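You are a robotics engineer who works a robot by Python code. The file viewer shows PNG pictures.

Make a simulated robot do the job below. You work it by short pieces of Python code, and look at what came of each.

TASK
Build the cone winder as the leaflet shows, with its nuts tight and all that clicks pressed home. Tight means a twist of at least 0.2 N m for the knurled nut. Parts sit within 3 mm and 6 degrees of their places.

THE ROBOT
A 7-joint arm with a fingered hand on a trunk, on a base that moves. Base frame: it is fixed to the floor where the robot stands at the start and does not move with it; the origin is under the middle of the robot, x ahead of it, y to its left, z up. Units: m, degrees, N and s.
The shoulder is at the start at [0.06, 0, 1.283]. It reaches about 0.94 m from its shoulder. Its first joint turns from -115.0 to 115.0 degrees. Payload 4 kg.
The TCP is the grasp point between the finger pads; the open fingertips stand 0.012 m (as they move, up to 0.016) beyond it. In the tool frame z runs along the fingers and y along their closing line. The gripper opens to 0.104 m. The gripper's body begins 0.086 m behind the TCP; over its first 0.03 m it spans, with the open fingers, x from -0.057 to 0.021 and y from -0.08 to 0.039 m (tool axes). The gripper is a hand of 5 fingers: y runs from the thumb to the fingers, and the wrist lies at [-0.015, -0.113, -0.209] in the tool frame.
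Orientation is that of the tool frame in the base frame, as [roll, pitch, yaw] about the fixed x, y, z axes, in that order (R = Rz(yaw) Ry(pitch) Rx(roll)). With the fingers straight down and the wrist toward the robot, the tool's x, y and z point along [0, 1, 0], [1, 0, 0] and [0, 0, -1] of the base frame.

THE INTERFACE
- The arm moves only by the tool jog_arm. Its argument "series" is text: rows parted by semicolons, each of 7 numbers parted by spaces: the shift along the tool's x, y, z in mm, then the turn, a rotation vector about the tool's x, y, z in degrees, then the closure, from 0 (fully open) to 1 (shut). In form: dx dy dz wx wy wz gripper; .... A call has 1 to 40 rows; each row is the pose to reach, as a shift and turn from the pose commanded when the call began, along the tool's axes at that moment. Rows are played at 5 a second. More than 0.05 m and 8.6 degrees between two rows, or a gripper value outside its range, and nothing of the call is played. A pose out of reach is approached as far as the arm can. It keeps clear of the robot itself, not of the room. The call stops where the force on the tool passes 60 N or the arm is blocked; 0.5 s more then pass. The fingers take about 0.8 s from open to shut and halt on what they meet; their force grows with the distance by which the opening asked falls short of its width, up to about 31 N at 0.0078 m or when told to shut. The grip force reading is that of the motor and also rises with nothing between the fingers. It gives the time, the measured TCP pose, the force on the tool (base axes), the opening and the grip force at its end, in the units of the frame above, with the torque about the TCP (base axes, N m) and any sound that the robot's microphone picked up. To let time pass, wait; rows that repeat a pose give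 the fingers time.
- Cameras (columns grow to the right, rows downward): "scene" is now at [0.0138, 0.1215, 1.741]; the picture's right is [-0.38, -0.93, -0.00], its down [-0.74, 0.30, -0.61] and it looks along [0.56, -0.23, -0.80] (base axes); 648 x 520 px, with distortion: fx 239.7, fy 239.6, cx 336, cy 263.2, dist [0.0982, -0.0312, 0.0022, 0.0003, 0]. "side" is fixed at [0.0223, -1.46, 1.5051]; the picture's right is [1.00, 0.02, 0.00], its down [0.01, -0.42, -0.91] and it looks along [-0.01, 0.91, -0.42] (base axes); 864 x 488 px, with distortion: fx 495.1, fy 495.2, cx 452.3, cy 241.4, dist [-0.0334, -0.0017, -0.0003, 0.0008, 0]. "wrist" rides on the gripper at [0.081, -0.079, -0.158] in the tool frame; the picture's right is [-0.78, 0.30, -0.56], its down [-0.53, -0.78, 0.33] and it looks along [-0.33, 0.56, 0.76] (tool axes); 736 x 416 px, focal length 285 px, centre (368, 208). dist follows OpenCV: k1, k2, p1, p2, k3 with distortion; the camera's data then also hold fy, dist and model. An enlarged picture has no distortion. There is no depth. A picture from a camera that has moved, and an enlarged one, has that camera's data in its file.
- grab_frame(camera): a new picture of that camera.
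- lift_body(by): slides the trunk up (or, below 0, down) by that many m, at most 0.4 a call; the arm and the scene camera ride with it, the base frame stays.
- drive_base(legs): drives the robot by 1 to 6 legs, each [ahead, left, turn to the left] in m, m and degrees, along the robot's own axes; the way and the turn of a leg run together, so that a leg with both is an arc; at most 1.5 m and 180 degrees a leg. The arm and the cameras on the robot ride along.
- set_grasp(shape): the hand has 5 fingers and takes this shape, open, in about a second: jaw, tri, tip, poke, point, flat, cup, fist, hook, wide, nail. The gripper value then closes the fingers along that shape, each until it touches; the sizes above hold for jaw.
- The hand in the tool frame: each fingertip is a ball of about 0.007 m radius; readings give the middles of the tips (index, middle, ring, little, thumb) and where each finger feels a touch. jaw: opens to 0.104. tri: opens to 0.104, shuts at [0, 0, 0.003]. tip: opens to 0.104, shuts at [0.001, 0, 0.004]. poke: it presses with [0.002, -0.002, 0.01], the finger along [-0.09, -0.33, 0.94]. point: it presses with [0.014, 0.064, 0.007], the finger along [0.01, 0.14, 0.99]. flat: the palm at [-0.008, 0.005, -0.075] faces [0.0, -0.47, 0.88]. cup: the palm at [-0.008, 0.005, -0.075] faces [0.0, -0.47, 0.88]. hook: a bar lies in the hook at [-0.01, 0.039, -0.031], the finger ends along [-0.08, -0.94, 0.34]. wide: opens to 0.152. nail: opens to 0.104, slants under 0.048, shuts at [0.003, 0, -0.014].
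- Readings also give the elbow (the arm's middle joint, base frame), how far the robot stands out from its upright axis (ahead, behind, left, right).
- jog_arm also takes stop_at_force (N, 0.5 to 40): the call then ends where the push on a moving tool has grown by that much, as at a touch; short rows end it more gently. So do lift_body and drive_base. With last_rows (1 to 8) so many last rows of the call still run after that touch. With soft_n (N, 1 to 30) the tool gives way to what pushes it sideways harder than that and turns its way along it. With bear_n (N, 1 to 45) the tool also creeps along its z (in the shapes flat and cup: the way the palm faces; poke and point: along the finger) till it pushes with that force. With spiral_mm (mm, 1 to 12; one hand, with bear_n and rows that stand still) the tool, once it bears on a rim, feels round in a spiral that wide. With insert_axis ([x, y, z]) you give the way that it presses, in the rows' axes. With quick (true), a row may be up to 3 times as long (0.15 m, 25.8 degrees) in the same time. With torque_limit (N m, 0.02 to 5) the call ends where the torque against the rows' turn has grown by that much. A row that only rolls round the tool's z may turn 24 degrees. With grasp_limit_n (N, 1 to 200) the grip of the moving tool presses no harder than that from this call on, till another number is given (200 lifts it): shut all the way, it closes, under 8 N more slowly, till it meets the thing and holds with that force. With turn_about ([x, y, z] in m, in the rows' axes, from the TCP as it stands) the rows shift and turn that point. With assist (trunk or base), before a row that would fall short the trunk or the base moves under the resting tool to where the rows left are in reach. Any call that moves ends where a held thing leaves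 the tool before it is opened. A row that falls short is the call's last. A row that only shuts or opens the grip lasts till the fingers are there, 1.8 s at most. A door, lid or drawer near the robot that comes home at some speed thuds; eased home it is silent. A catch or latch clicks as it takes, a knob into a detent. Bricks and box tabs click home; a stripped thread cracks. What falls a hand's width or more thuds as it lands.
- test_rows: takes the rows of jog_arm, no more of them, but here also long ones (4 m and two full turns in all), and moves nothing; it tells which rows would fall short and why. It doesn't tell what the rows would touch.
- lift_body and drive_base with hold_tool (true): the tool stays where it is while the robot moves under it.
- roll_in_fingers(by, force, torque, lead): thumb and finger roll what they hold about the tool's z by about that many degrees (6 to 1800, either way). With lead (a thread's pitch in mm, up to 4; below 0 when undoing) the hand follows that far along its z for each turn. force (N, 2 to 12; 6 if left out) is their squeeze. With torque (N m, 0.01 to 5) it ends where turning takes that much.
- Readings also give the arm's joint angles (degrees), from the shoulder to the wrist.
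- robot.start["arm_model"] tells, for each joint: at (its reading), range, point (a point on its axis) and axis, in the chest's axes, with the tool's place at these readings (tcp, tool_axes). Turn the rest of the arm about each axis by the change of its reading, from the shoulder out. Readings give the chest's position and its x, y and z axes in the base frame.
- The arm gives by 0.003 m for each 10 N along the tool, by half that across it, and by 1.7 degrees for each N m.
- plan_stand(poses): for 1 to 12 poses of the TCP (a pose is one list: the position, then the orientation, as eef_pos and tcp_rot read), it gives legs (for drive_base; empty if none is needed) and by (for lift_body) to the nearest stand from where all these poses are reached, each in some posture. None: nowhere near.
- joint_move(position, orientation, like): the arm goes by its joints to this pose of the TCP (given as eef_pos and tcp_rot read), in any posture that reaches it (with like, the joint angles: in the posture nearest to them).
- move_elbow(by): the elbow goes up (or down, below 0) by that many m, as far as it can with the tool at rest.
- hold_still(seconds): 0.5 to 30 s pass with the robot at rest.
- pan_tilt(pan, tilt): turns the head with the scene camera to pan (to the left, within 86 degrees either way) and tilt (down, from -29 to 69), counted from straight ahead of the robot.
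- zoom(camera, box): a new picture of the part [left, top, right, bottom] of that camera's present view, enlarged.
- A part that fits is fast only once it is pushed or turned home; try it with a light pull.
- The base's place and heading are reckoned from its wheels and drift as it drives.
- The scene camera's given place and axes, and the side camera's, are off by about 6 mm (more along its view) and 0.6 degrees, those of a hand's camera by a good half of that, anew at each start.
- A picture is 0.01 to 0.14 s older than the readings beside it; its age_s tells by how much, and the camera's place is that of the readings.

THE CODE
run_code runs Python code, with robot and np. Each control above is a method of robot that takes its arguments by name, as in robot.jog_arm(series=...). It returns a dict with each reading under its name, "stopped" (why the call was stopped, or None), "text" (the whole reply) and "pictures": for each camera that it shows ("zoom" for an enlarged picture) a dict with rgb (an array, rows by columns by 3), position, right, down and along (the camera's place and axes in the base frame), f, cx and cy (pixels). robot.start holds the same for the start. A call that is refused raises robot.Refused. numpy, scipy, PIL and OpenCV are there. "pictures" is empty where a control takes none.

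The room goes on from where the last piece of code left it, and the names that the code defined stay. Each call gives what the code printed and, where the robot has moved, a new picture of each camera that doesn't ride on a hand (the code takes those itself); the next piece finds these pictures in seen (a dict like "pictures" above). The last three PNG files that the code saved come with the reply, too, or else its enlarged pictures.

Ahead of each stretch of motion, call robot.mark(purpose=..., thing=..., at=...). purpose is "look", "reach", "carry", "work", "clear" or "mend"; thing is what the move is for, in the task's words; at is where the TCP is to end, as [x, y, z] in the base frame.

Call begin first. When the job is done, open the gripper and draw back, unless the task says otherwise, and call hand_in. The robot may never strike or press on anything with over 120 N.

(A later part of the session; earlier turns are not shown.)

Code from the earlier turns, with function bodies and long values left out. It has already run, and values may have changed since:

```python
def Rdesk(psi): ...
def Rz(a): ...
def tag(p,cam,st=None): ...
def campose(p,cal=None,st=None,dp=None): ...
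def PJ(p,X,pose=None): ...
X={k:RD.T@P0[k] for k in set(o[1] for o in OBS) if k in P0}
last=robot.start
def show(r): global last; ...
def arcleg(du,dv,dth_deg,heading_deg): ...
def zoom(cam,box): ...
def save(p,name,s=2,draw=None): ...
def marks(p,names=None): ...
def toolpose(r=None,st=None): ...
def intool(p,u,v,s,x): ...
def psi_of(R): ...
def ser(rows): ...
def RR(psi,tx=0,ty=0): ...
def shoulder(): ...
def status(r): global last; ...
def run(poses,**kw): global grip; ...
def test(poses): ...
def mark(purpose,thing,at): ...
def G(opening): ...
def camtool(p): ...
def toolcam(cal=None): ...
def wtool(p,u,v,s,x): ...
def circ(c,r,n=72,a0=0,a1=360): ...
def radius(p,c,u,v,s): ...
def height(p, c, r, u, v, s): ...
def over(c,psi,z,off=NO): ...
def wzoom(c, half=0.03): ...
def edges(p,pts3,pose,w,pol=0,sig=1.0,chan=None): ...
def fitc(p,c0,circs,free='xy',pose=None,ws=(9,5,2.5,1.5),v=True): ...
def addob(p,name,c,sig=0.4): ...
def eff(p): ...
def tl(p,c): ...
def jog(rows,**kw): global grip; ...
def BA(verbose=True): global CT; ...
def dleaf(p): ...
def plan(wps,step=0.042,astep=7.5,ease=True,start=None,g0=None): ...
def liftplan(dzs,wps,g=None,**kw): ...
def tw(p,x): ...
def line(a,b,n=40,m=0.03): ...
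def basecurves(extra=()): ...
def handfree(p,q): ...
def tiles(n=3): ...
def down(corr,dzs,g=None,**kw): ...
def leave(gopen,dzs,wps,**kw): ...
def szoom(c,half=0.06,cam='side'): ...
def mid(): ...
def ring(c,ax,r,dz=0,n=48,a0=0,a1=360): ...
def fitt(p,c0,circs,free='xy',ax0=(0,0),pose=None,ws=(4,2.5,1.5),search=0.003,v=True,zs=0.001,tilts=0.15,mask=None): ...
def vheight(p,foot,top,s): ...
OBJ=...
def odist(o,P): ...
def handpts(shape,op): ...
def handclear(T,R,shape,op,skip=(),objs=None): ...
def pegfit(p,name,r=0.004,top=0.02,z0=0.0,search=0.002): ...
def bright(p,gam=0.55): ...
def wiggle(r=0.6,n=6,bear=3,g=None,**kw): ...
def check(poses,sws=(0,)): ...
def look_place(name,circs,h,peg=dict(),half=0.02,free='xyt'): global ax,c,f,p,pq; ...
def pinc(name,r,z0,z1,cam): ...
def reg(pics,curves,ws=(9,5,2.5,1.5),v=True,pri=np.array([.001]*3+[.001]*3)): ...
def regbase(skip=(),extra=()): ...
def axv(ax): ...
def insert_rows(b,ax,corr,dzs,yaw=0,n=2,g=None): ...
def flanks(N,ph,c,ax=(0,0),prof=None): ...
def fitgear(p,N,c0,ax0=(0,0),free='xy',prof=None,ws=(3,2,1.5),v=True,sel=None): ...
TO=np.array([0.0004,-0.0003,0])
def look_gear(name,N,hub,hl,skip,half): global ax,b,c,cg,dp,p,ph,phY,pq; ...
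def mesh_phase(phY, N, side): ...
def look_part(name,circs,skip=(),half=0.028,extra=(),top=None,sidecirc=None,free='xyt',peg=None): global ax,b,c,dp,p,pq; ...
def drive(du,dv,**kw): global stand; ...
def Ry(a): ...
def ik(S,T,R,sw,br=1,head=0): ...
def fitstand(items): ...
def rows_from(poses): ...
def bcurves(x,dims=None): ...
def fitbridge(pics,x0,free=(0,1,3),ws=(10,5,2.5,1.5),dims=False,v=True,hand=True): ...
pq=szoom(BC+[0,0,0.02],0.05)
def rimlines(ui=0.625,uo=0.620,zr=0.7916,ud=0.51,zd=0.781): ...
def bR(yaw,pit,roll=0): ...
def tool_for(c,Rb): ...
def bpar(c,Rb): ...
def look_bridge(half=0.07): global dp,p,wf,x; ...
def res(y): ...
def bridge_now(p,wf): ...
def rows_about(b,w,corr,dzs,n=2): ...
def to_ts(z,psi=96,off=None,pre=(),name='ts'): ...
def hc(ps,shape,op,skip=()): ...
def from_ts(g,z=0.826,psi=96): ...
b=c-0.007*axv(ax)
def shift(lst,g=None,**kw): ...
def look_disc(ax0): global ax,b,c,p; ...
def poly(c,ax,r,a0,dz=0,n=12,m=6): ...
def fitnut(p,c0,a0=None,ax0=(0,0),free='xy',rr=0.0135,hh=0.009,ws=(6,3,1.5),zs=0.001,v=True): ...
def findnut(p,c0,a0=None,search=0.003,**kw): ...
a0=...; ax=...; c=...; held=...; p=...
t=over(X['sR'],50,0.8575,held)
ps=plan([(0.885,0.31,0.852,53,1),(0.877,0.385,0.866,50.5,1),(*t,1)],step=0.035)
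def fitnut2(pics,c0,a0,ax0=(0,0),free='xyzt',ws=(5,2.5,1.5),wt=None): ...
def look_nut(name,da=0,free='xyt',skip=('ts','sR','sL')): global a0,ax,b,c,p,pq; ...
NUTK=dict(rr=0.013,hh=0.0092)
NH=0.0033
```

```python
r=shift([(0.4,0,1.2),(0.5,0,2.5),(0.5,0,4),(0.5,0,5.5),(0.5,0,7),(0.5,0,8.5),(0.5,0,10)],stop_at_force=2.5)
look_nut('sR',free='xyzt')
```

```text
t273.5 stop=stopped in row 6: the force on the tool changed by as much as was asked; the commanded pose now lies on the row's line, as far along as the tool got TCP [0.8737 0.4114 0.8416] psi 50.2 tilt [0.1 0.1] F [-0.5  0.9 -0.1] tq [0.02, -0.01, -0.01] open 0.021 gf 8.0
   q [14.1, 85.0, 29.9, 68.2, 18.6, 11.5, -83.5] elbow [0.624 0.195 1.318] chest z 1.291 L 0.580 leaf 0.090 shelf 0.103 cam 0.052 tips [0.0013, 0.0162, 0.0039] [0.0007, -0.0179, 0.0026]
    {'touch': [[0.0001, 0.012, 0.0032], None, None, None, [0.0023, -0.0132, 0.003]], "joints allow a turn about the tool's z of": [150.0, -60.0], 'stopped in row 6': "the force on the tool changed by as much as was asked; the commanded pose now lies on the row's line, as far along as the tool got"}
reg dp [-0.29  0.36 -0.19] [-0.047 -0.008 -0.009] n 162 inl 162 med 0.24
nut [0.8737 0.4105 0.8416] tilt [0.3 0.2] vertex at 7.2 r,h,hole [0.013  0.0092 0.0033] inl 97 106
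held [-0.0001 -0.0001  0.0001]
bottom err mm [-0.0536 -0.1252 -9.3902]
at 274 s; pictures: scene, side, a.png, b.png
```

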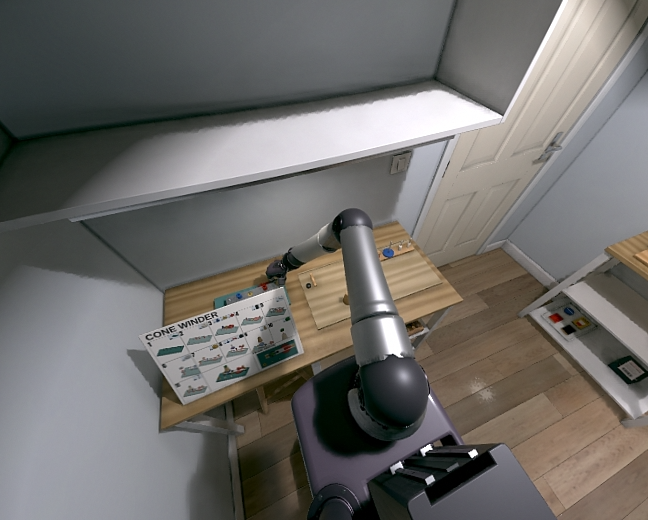

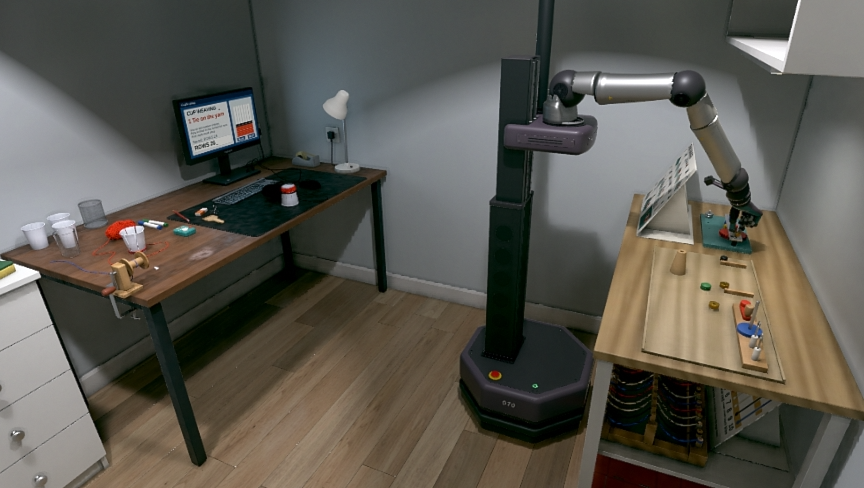

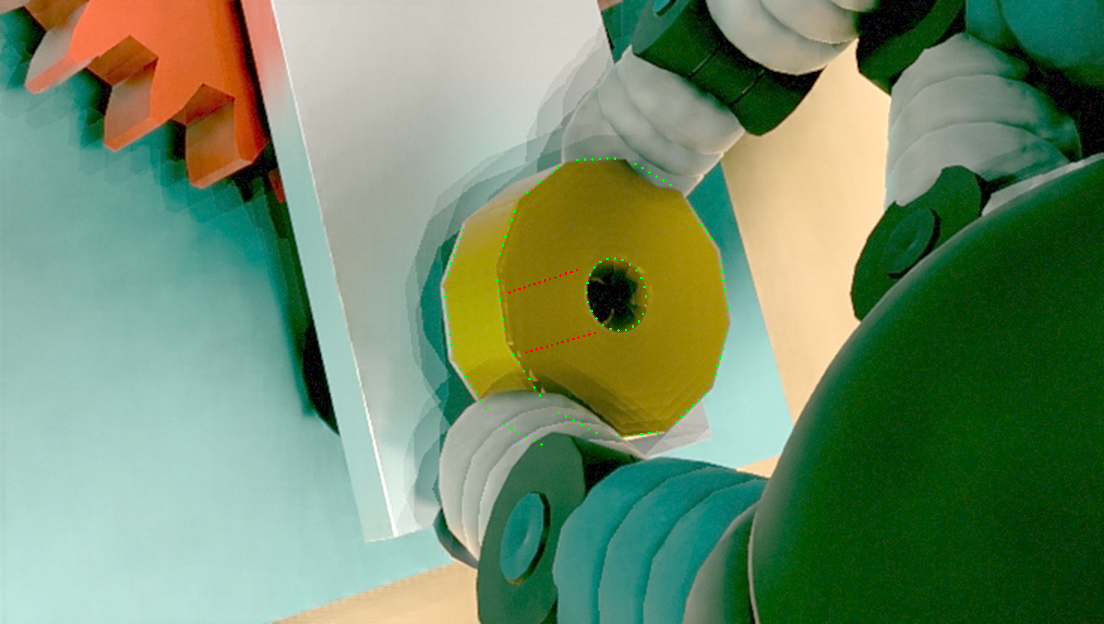

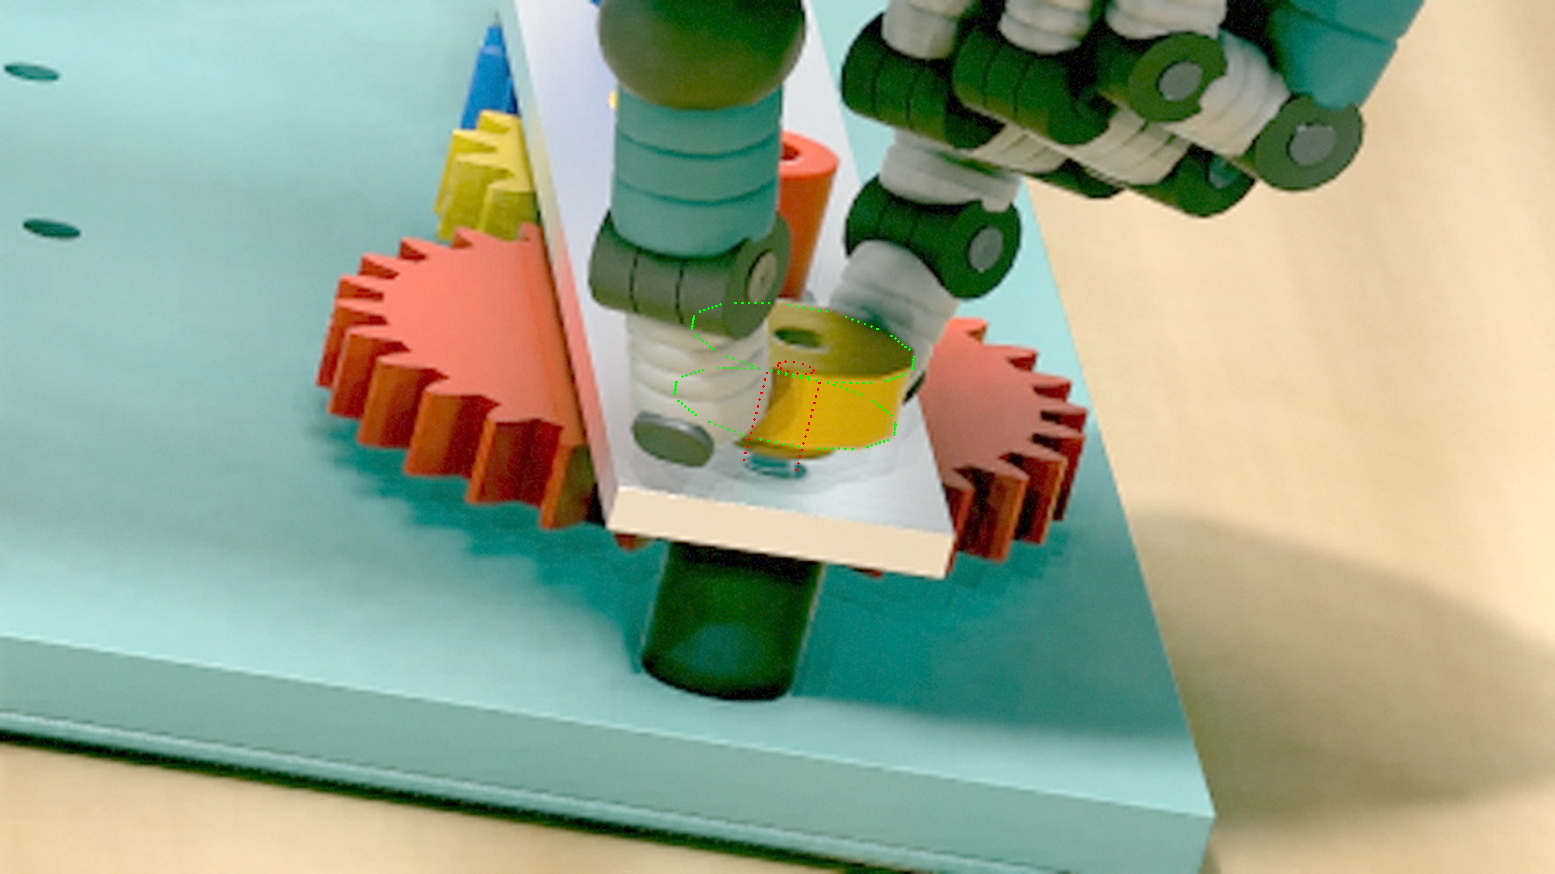

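```python
mark('work','knurled nut',over(X['sR'],50,0.8365,TO))
r=robot.roll_in_fingers(by=720,force=6,torque=0.1,lead=1);status(r);print(r['text'][:900])
look_nut('sR',free='xyzt')
```

```text
t309.5 stop=None TCP [0.8738 0.4119 0.8394] psi 49.8 tilt [0.1 0.3] F [-0.7  0.6 -0.4] tq [0.0, 0.0, 0.0] open 0.0238 gf 0.2
   q [14.0, 85.2, 29.8, 68.0, 18.7, 11.1, -83.2] elbow [0.623 0.193 1.322] chest z 1.291 L 0.581 leaf 0.090 shelf 0.101 cam 0.053 tips [0.0081, 0.0192, 0.0035] [-0.0071, -0.0209, 0.0029]
    {'fingers rolled': 723.0, 'strokes': 18}
clock: 309.5
eef_pos: [0.9649, 0.0596, 0.8394]
tcp_rot: [-179.9, -0.3, 118.1]
contact_force: [-0.4, 0.8, -0.4]
torque: [0.0, 0.0, 0.0]
opening: 0.0238
gripper_force: 0.2
shape: tip
fingertips: [[0.0081, 0.0192, 0.0035], [-0.0073, -0.003, -0.0503], [-0.0251, -0.0059, -0.0577], [-0.0362, -0.0064, -0.0646], [-0.0071, -0.0209, 0.0029]]
joint angles: [14.0, 85.2, 29.8, 68.0, 18.7, 11.1, -83.2]
elbow: [0.6513, -0.0509, 1.3223]
trunk travel left (down, up): [-0.872, 0.118]
robot x, y, heading: [0.3124, 0.169, -21.5]
stands out: [0.713, 0.276, 0.276, 0.276]
chest position: [0.3153, 0.1753, 1.291]
chest axes: [[0.9303, -0.3667, -0.0022], [0.3667, 0.9303, -0.0005], [0.0022, -0.0003, 1.0]]
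head pan, tilt: [-22.3, 52.6]
fingers rolled: 723.0
strokes: 18
reg dp [-0.74 -1.08 -1.23] [-0.012 -0.042  0.01 ] n 159 inl 159 med 0.24
nut [0.8718 0.4106 0.8422] tilt [0.4 2. ] vertex at 1.7 r,h,hole [0.013  0.0092 0.0033] inl 76 116
held [ 0.0015 -0.0015 -0.0025]
bottom err mm [-2.3837 -0.0735 -8.7807]
at 310 s; pictures: scene, side, a.png, b.png
```

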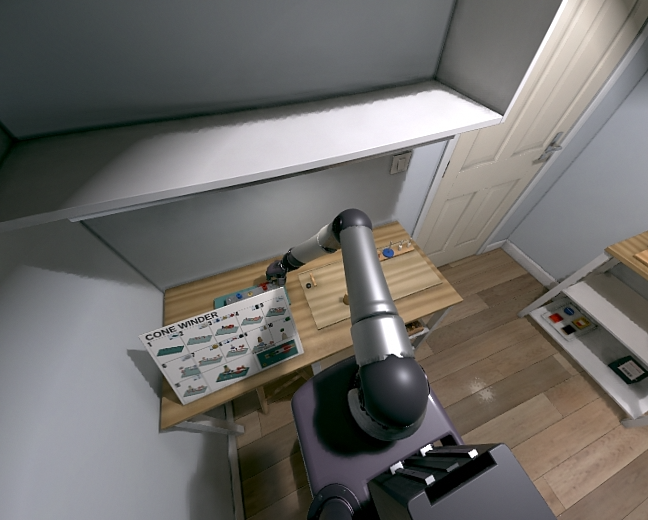

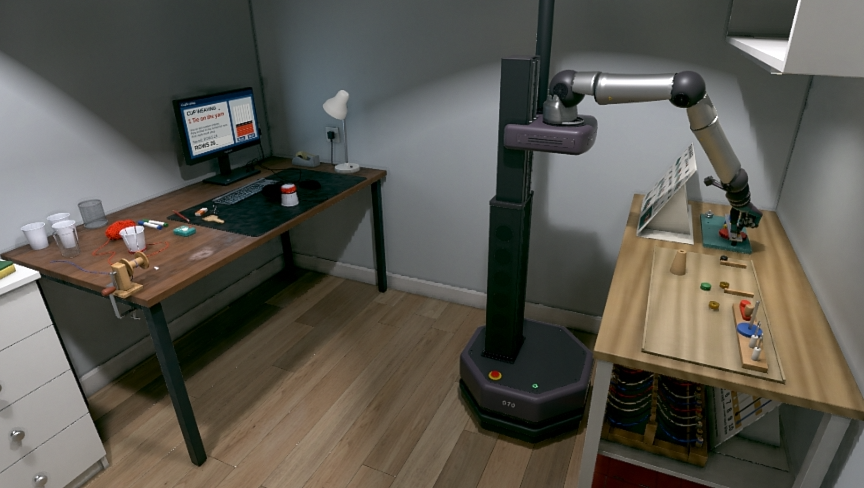

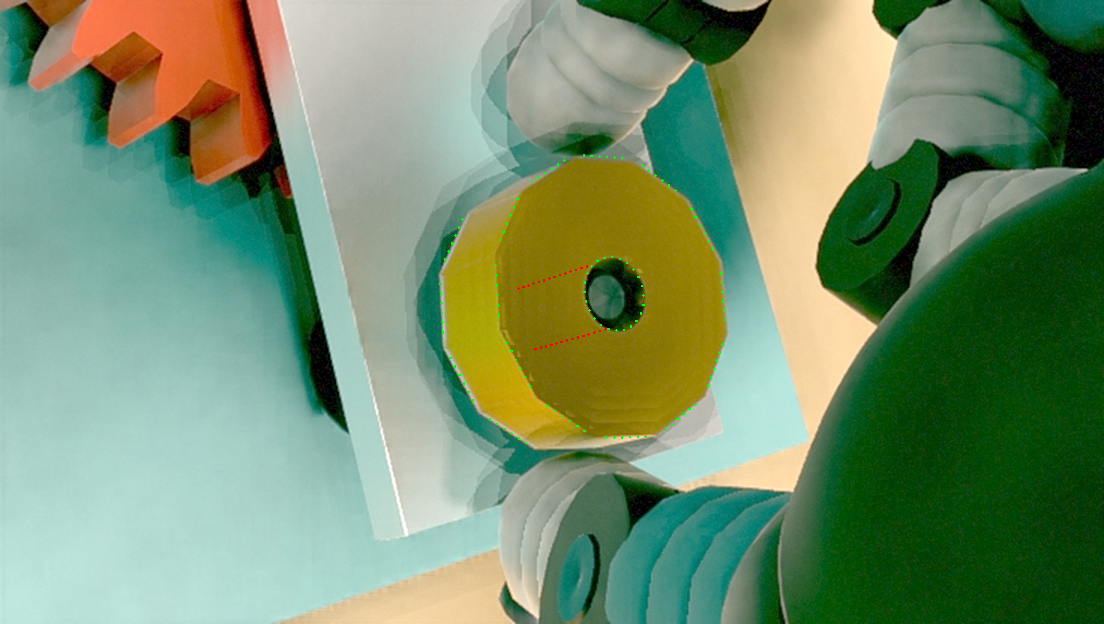

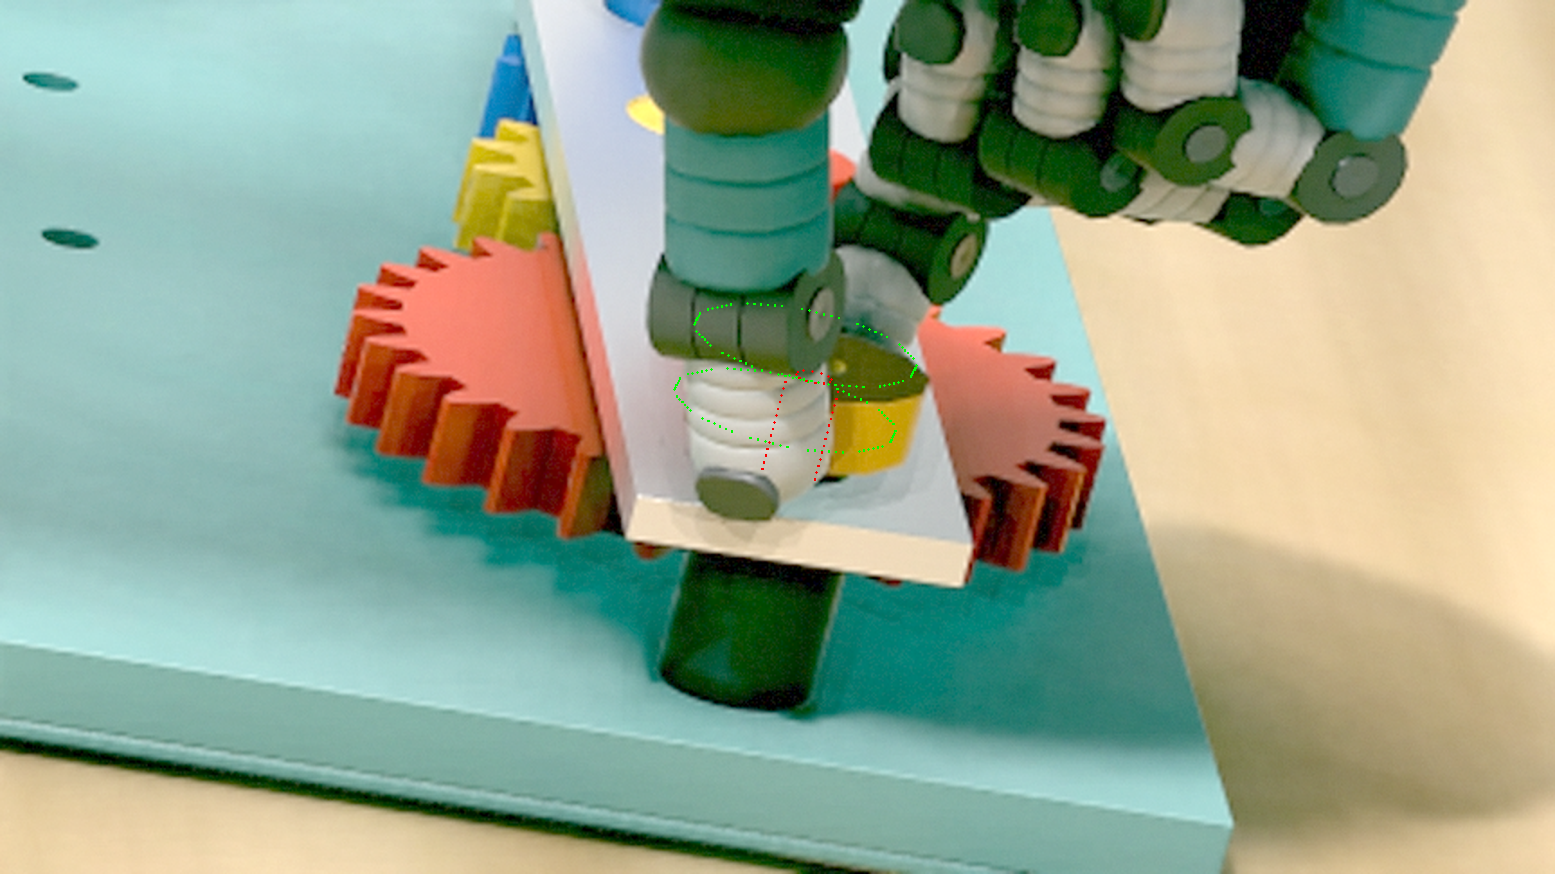

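```python
def nut_on(name,z0,skip=('ts','sR','sL'),side=True):
    """height and turn of a nut that sits on its stud"""
    global p
    dp=regbase(skip);c0=np.r_[X[name][:2],z0];p=wzoom(c0,0.025);p['dp']=dp;pose=campose(p)
    I=gaussian_filter(np.sqrt(p['rgb'].astype(float)+8),(1.1,1.1,0));gy,gx=np.gradient(I,axis=(0,1));best=[]
    for z in np.arange(z0-0.005,z0+0.005,0.0002):
        for a in np.arange(0,30,2.):
            cs=poly(np.r_[c0[:2],z],(0,0),0.013,a);sc=0
            P=PJ(p,np.concatenate(cs),pose).reshape(12,-1,2);t=P[:,-1]-P[:,0];t/=np.linalg.norm(t,axis=1)[:,None];n=np.repeat(np.c_[t[:,1],-t[:,0]],P.shape[1],0);q=P.reshape(-1,2).round().astype(int).clip(0,[735,415])
            best.append((np.minimum(np.linalg.norm(gx[q[:,1],q[:,0]]*n[:,:1]+gy[q[:,1],q[:,0]]*n[:,1:],axis=1),0.4).sum(),z,a))
    _,z,a=max(best);c,ax,a=fitnut(p,np.r_[c0[:2],z],a,free='xy',ws=(3,1.5),v=False,**NUTK)
    cam=pose[0];d=(c-cam);k=((c0-c)[:2]@d[:2])/(d[:2]@d[:2]);c=c+k*d
    print('nut top z %.4f vertex %.1f  off axis mm'%(c[2],a),np.round((c-c0)[:2]*1e3,2),'in tool',tl(p,c))
    save(bright(p),'a',1.2,p['draw'])
    if side: pq=szoom(c-[0,0,0.008],0.02);save(bright(pq),'b',1.5,[(PJ(pq,cv_),(0,255,0)) for dz in(0,-0.0092) for cv_ in poly(c,(0,0),0.013,a,dz)])
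    return c,a
c,a0=nut_on('sR',0.840)
r=robot.roll_in_fingers(by=1800,force=6,torque=0.1,lead=1);status(r);print(r['text'][-300:])
c,a0=nut_on('sR',0.838)
```

```text
reg dp [-0.74 -1.08 -1.23] [-0.011 -0.042  0.01 ] n 159 inl 159 med 0.24
nut top z 0.8395 vertex 1.7  off axis mm [ 0.   -0.15] in tool [ 0.     -0.0002  0.0002]
t354.4 stop=the twist at the wrist rose to the torque asked for TCP [0.8739 0.4088 0.8358] psi 13.1 tilt [0.2 0.2] F [-0.4 -0.4 -0.3] tq [0.0, 0.0, 0.01] open 0.0312 gf 0.0
   q [6.8, 81.7, 24.9, 77.2, 37.0, -17.4, -62.8] elbow [0.628 0.239 1.344] chest z 1.2917 L 0.548 leaf 0.024 shelf 0.086 cam 0.071 tips [0.0008, 0.0221, 0.0045] [0.0014, -0.0201, 0.0017]
    {'mean force': [-0.83, -0.63, -0.08], 'fingers rolled': 549.0, 'strokes': 15}
]
stands out: [0.697, 0.276, 0.276, 0.276]
chest position: [0.3153, 0.1734, 1.2917]
chest axes: [[0.9303, -0.3668, -0.0021], [0.3668, 0.9303, -0.0007], [0.0022, -0.0001, 1.0]]
head pan, tilt: [-22.3, 52.6]
fingers rolled: 549.0
strokes: 15
stopped: the twist at the wrist rose to the torque asked for
reg dp [ 0.86  0.28 -0.07] [-0.003  0.002 -0.003] n 68 inl 68 med 0.02
nut top z 0.8382 vertex 19.3  off axis mm [-0.15 -0.22] in tool [ 0.0034 -0.0003 -0.0023]
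at 354 s; pictures: scene, side, a.png, b.png
```

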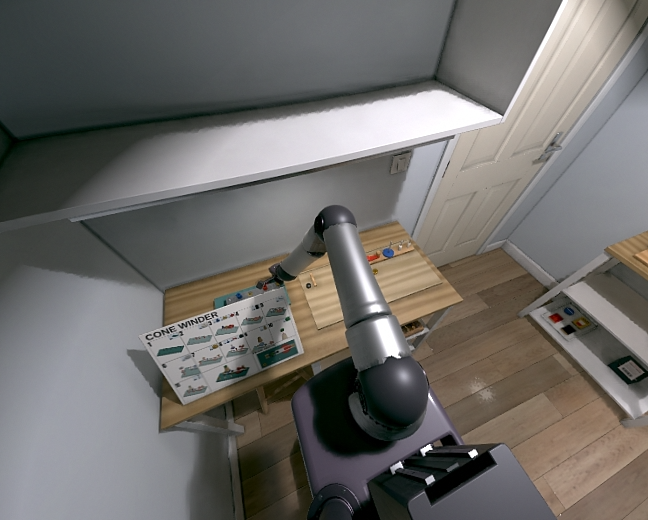

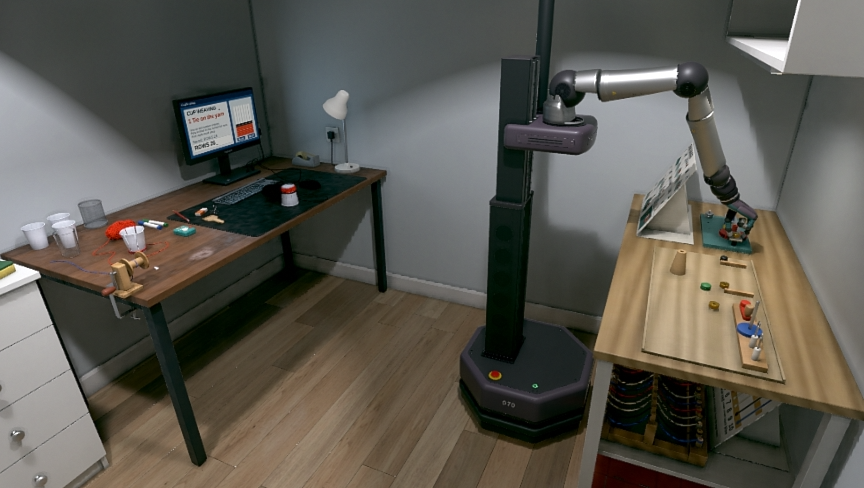

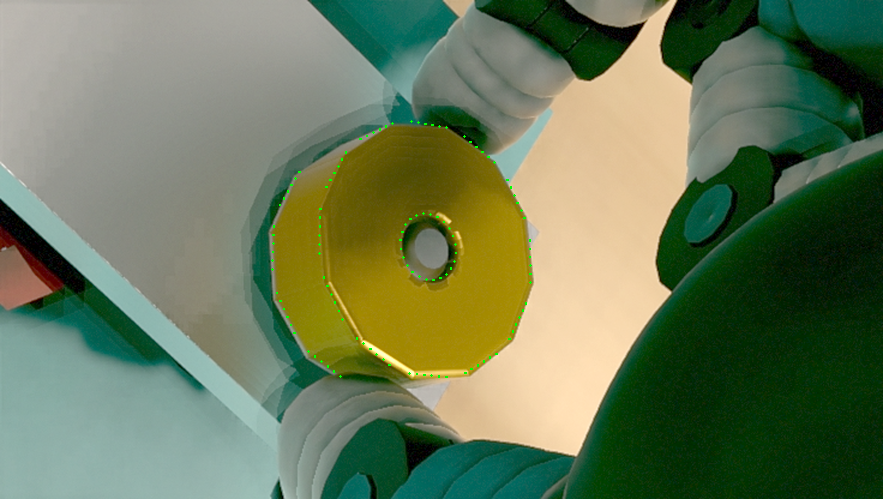

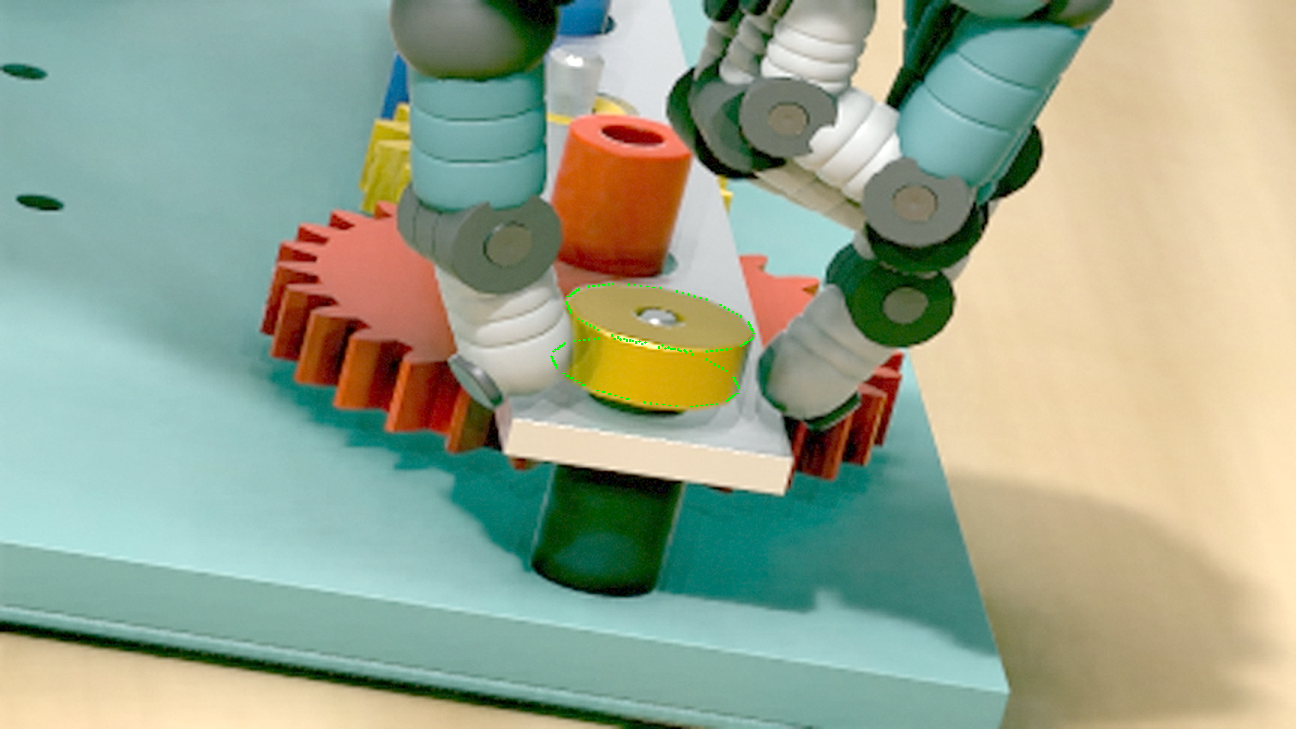

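```python
pq=szoom(c-[0,0,0.008],0.01);x0=np.r_[0.8747,0.5158,0.824,np.radians(89.55),0,0]
ps_=szoom(np.array([0.874,0.42,0.824]),0.03);x,dm=fitbridge([ps_],x0,free=(0,1,2),ws=(6,3,1.5))
save(bright(pq),'b',2,[(PJ(pq,circ(np.r_[c[:2],c[2]-0.013],0.008,40)),(255,0,0))]+[(PJ(pq,cv_),(0,255,0)) for cv_ in bcurves(x)[0][5:]])
pw=wzoom(np.array([0.874,0.43,0.824]),0.05);pw['dp']=p['dp'];wf=robot.grab_frame(camera='wrist')['pictures']['wrist'];tag(wf,'wrist');wf['dp']=p['dp']
x,dm=fitbridge([pw,wf],x0,free=(0,1,2,3),ws=(6,3,1.5));save(bright(pw),'a',1.5,pw['draw'])
```

```text
bridge [0.8751 0.5144 0.8247] yaw roll pitch [89.55  0.    0.  ] dims [0.0039 0.0098 0.0188 0.1196] n 139 inl 123
bridge [0.8744 0.5144 0.8257] yaw roll pitch [89.53  0.    0.  ] dims [0.0039 0.0098 0.0188 0.1196] n 308 inl 275
at 354 s; pictures: b.png, a.png
```

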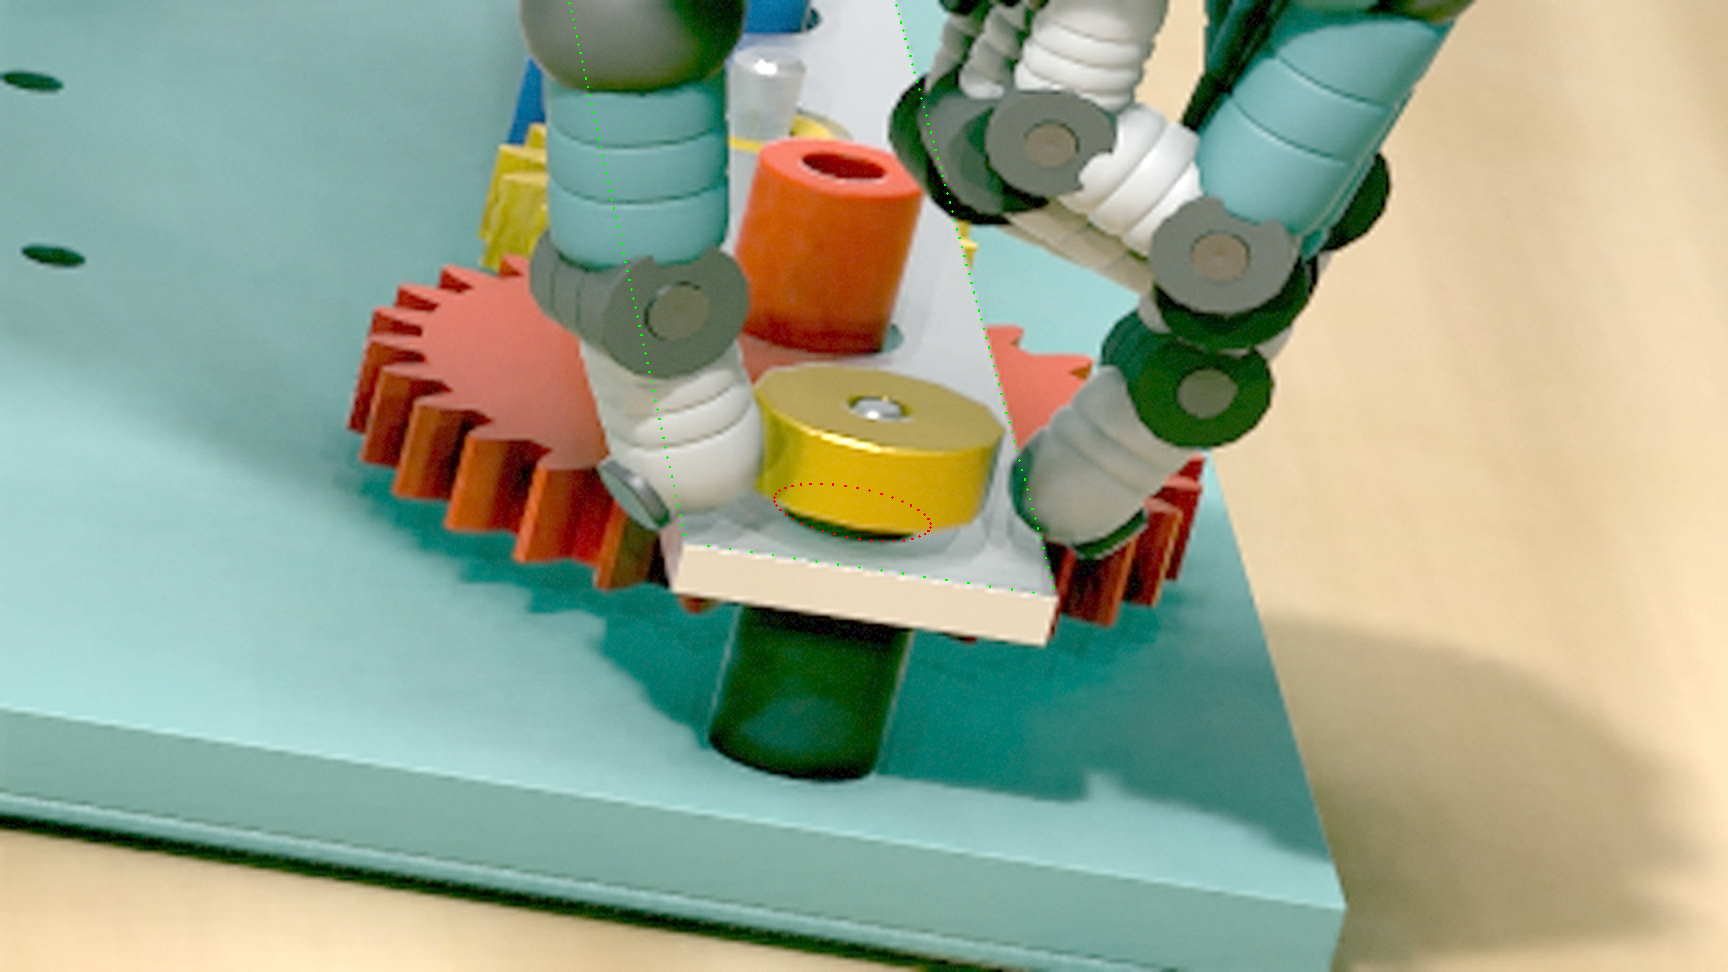

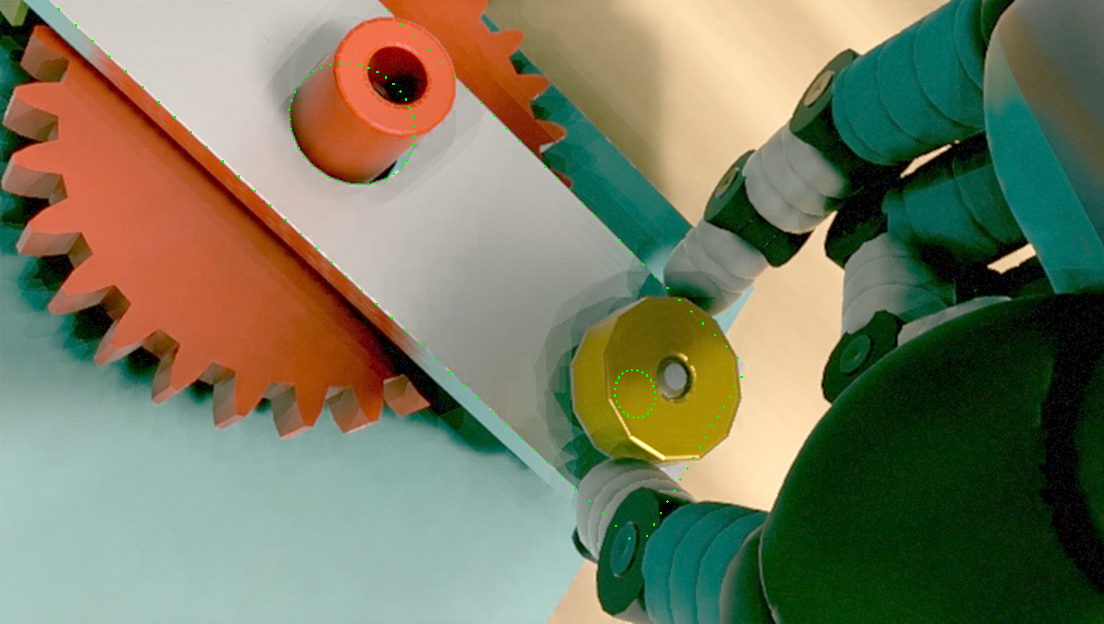

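```python
OBJ['bridge']=('box',0.855,0.8935,0.396,0.6355,0.825)
def about(cn,psis,z,g,off=TO):
    """poses with the pinch's middle on the axis through cn"""
    return [(np.array(over(cn,q,z,off)[:3]),Rdesk(q),g) for q in psis]
def rows_turn(h,angs,g,goal=None):
    """turn about the tool's z through tool point h by angs (deg, + tightens); goal: where h is to lie in the tool afterwards"""
    rows=[];h=np.array(h,float);goal=h if goal is None else np.array(goal,float)
    for i,a in enumerate(angs):
        s=min(1,(i+1)/2);hh=h+(goal-h)*s;d=h-Rz(np.radians(a))@hh;rows.append(np.r_[d*1000,0,0,a,g])
    return rows
h=tl(p,c)
r=jog(rows_turn(h,[-3,-12,-24,-36,-46,-51],G(0.036),goal=[0.0004,-0.0004,0.0]))
c,a0=nut_on('sR',0.838,side=False)
r=jog([[0,0,0,0,0,0,1]],grasp_limit_n=25)
h=tl(p,c)
r=jog(rows_turn(h,np.arange(3,46,3),1),torque_limit=0.28);print(r['fingertips'])
c,a1=nut_on('sR',0.838)
```

```text
t356.0 stop=None TCP [0.8735 0.4131 0.8389] psi 64.4 tilt [-0.2  0.1] F [ 0.   0.  -0.1] tq [0.01, -0.02, -0.04] open 0.0365 gf 0.1
   q [15.6, 88.7, 33.8, 61.0, 7.0, 24.1, -87.1] elbow [0.623 0.186 1.299] chest z 1.2917 L 0.603 leaf 0.112 shelf 0.116 cam 0.064 tips [0.0015, 0.0247, 0.0039] [-0.0013, -0.0261, 0.0027]
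    {"joints allow a turn about the tool's z of": [170.0, -50.0]}
reg dp [-0.38 -1.19  0.01] [-0.039 -0.015 -0.005] n 146 inl 143 med 0.25
nut top z 0.8375 vertex 25.8  off axis mm [-0.05  0.18] in tool [-0.0002 -0.0005  0.0008]
t357.7 stop=None TCP [0.8732 0.4134 0.8384] psi 64.4 tilt [-0.2  0.2] F [-1.4  0.7 -1. ] tq [-0.01, 0.04, 0.07] open 0.0157 gf 24.5
   q [15.5, 88.7, 33.8, 61.0, 7.0, 24.1, -87.1] elbow [0.623 0.186 1.299] chest z 1.2917 L 0.603 leaf 0.112 shelf 0.116 cam 0.064 tips [0.0001, 0.0149, 0.0042] [-0.0017, -0.0183, 0.0032]
    {'mean force': [-0.12, 0.12, 0.01], 'touch': [[0.0001, 0.0115, 0.0045], None, None, None, [-0.0004, -0.013, 0.0035]], "joints allow a turn about the tool's z of": [170.0, -50.0]}
t362.0 stop=None TCP [0.874  0.413  0.8384] psi 19.6 tilt [0.  0.2] F [-2.  -0.1 -0.1] tq [0.01, 0.0, 0.25] open 0.0149 gf 24.6
   q [7.9, 81.5, 25.2, 76.8, 31.1, -13.0, -63.2] elbow [0.626 0.232 1.345] chest z 1.2896 L 0.549 leaf 0.032 shelf 0.087 cam 0.063 tips [0.0007, 0.0152, 0.0044] [-0.0017, -0.0183, 0.0032]
    {'touch': [[-0.0002, 0.0126, 0.0047], None, None, None, [-0.0002, -0.0143, 0.0032]], "joints allow a turn about the tool's z of": [120.0, -90.0]}
[[0.0007, 0.0152, 0.0044], [-0.0084, -0.0019, -0.0592], [-0.0255, -0.0034, -0.0657], [-0.0359, -0.0061, -0.0711], [-0.0017, -0.0183, 0.0032]]
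reg dp [ 0.93  0.59 -0.47] [-0.014 -0.004  0.007] n 79 inl 78 med 0.23
nut top z 0.8380 vertex 16.2  off axis mm [-0.18 -0.33] in tool [-0.0004 -0.0006  0.0003]
at 362 s; pictures: scene, side, a.png, b.png
```

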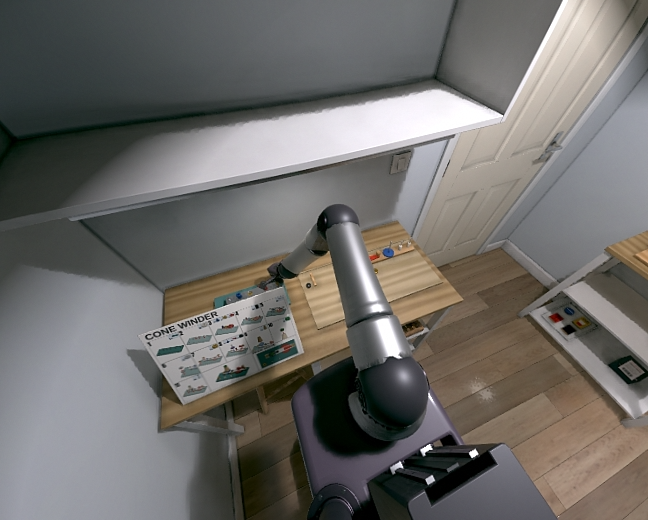

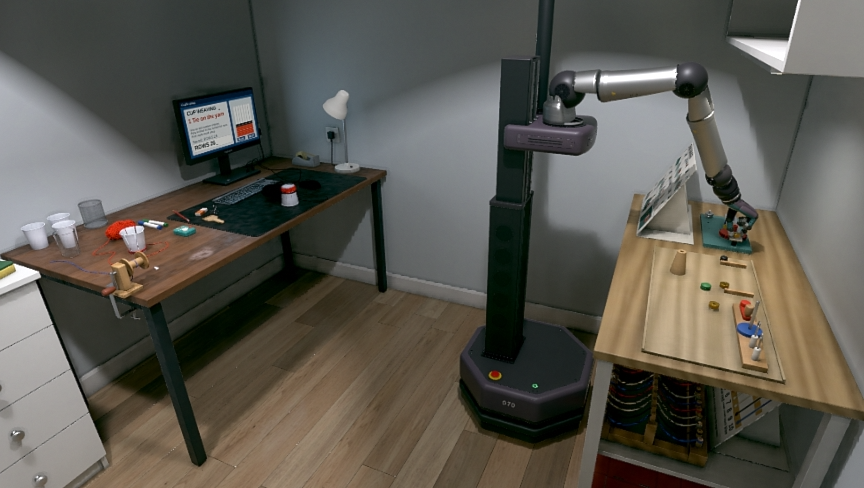

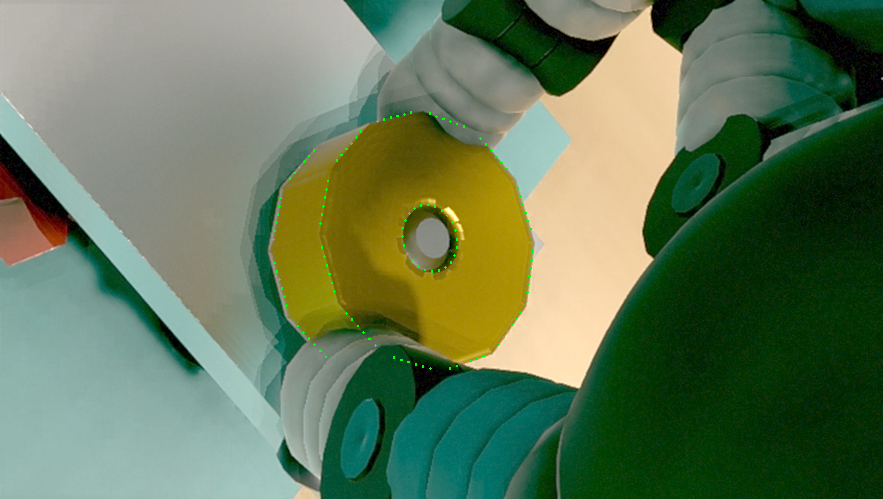

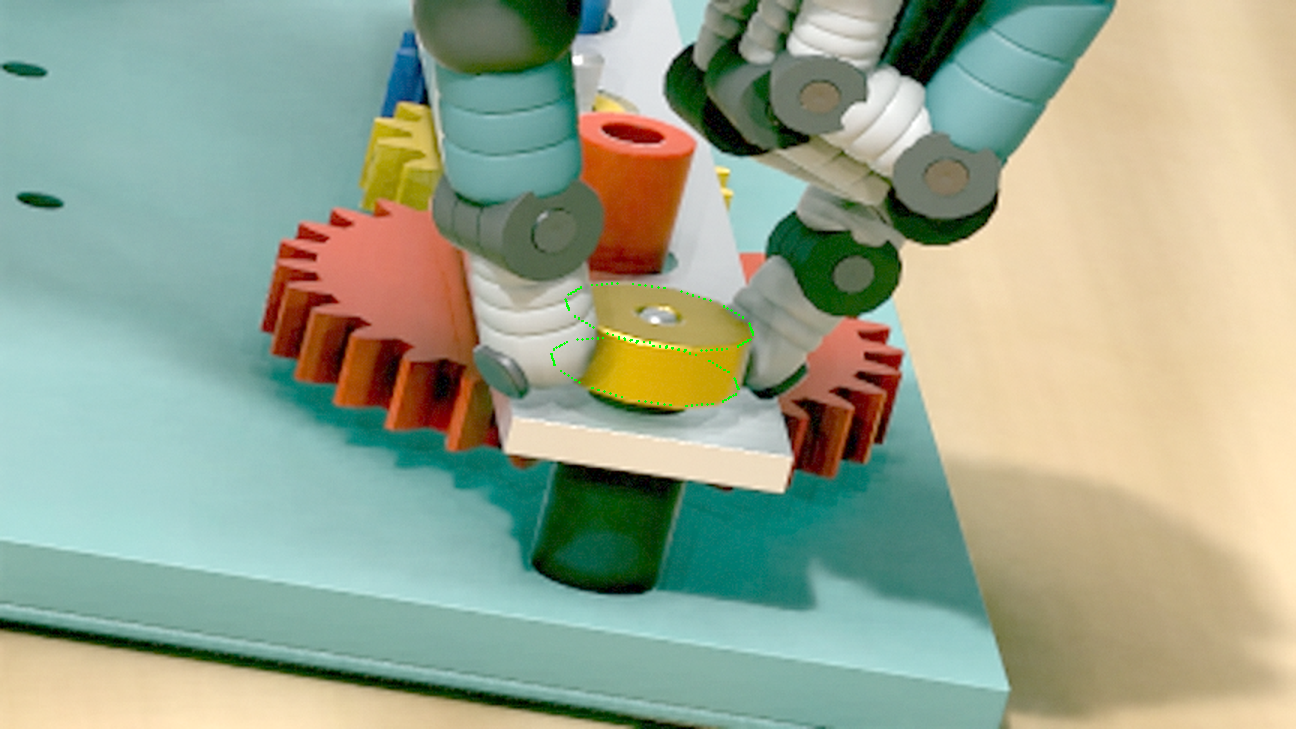

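```python
q=robot.grab_frame(camera='side');print({k:v for k,v in q.items() if k not in('pictures','text')})
def tq(n=8):
    a=[robot.grab_frame(camera='side').get('torque') for i in range(n)]
    if a[0] is None: return None
    a=np.array(a);print('torque mean',a.mean(0).round(3),'sd',a.std(0).round(3));return a.mean(0)[2]
tq()
```

```text
{'stopped': None, 'taken': ''}
at 362 s; pictures: none, as the robot has not moved
```

```python
h=tl(p,c)
r=jog(rows_turn(h,[3,6,9],1),torque_limit=0.12);print(r['fingertips'])
c,a2=nut_on('sR',0.838,side=False)
```

```text
t363.1 stop=None TCP [0.8754 0.4138 0.8384] psi 10.0 tilt [-0.   0.5] F [ 2.9  2.6 -1.6] tq [0.01, -0.04, -0.01] open 0.0115 gf 25.1
   q [4.3, 80.4, 22.7, 77.6, 39.2, -18.4, -59.0] elbow [0.631 0.254 1.348] chest z 1.2902 L 0.546 leaf 0.019 shelf 0.082 cam 0.074 tips [0.0033, -0.0078, -0.0047] [0.0134, 0.0115, -0.0089]
    {'touch': [[0.0009, -0.0064, -0.0014], None, None, None, None], "joints allow a turn about the tool's z of": [110.0, -100.0]}
[[0.0033, -0.0078, -0.0047], [-0.0084, -0.0019, -0.0592], [-0.0255, -0.0034, -0.0657], [-0.0359, -0.0061, -0.0711], [0.0134, 0.0115, -0.0089]]
reg dp [-0.62 -0.76  0.11] [ 0.007 -0.005  0.008] n 9 inl 5 med 0.78
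nut top z 0.8425 vertex 28.5  off axis mm [-0.14 -0.17] in tool [-0.0009 -0.0007 -0.0039]
at 364 s; pictures: scene, side, a.png
```

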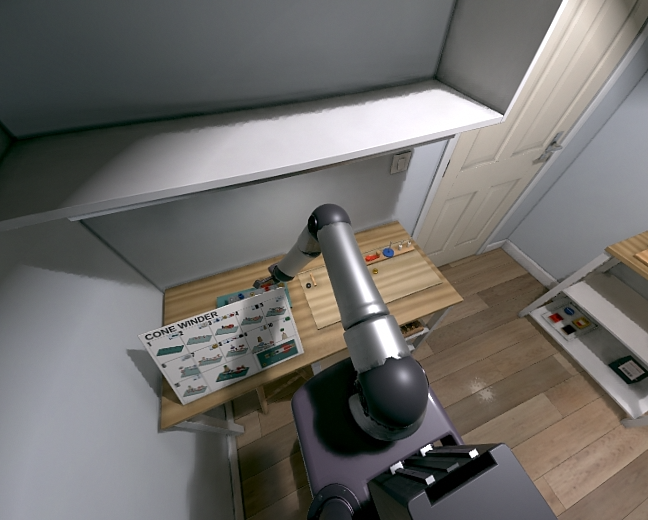

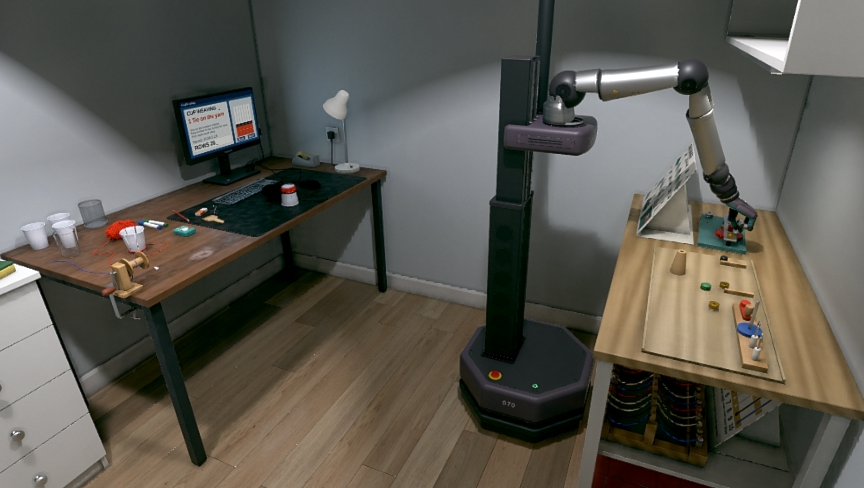

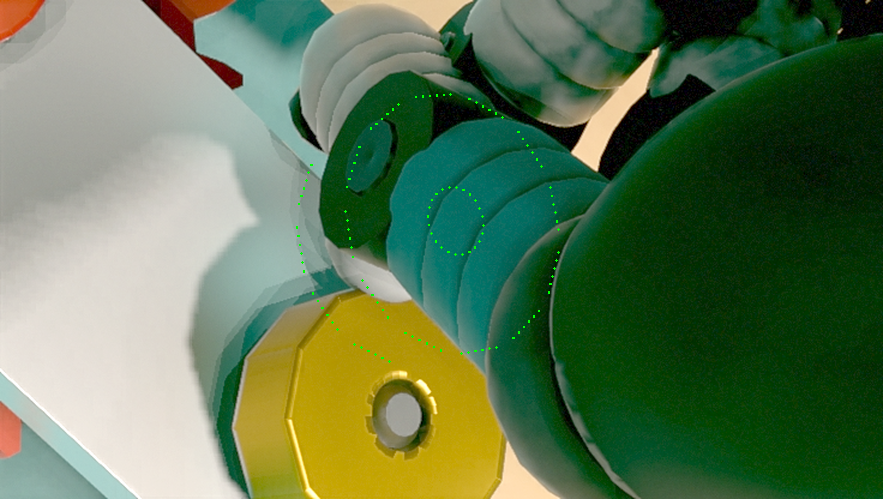

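```python
sd=szoom(np.array([0.85,0.5,0.82]),0.075,'side');save(bright(sd),'sd',2,[(PJ(sd,c_),(255,0,0)) for c_ in basecurves()+[line(X['baseFR'],X['cFL'])]])
wf=robot.grab_frame(camera='wrist')['pictures']['wrist'];tag(wf,'wrist');save(bright(wf),'w',2,[(PJ(wf,c_),(255,0,0)) for c_ in basecurves()+[line(X['baseFR'],X['cFL'])]])
print(last['text'][-400:])
```

```text
2, -18.4, -59.0]
elbow: [0.6806, 0.0028, 1.3478]
joints allow a turn about the tool's z of: [110.0, -100.0]
trunk travel left (down, up): [-0.872, 0.118]
robot x, y, heading: [0.3125, 0.169, -21.5]
stands out: [0.697, 0.276, 0.276, 0.276]
chest position: [0.3165, 0.1757, 1.2902]
chest axes: [[0.9304, -0.3666, -0.0026], [0.3666, 0.9304, -0.0012], [0.0029, 0.0001, 1.0]]
head pan, tilt: [-22.3, 52.6]
at 364 s; pictures: sd.png, w.png
```

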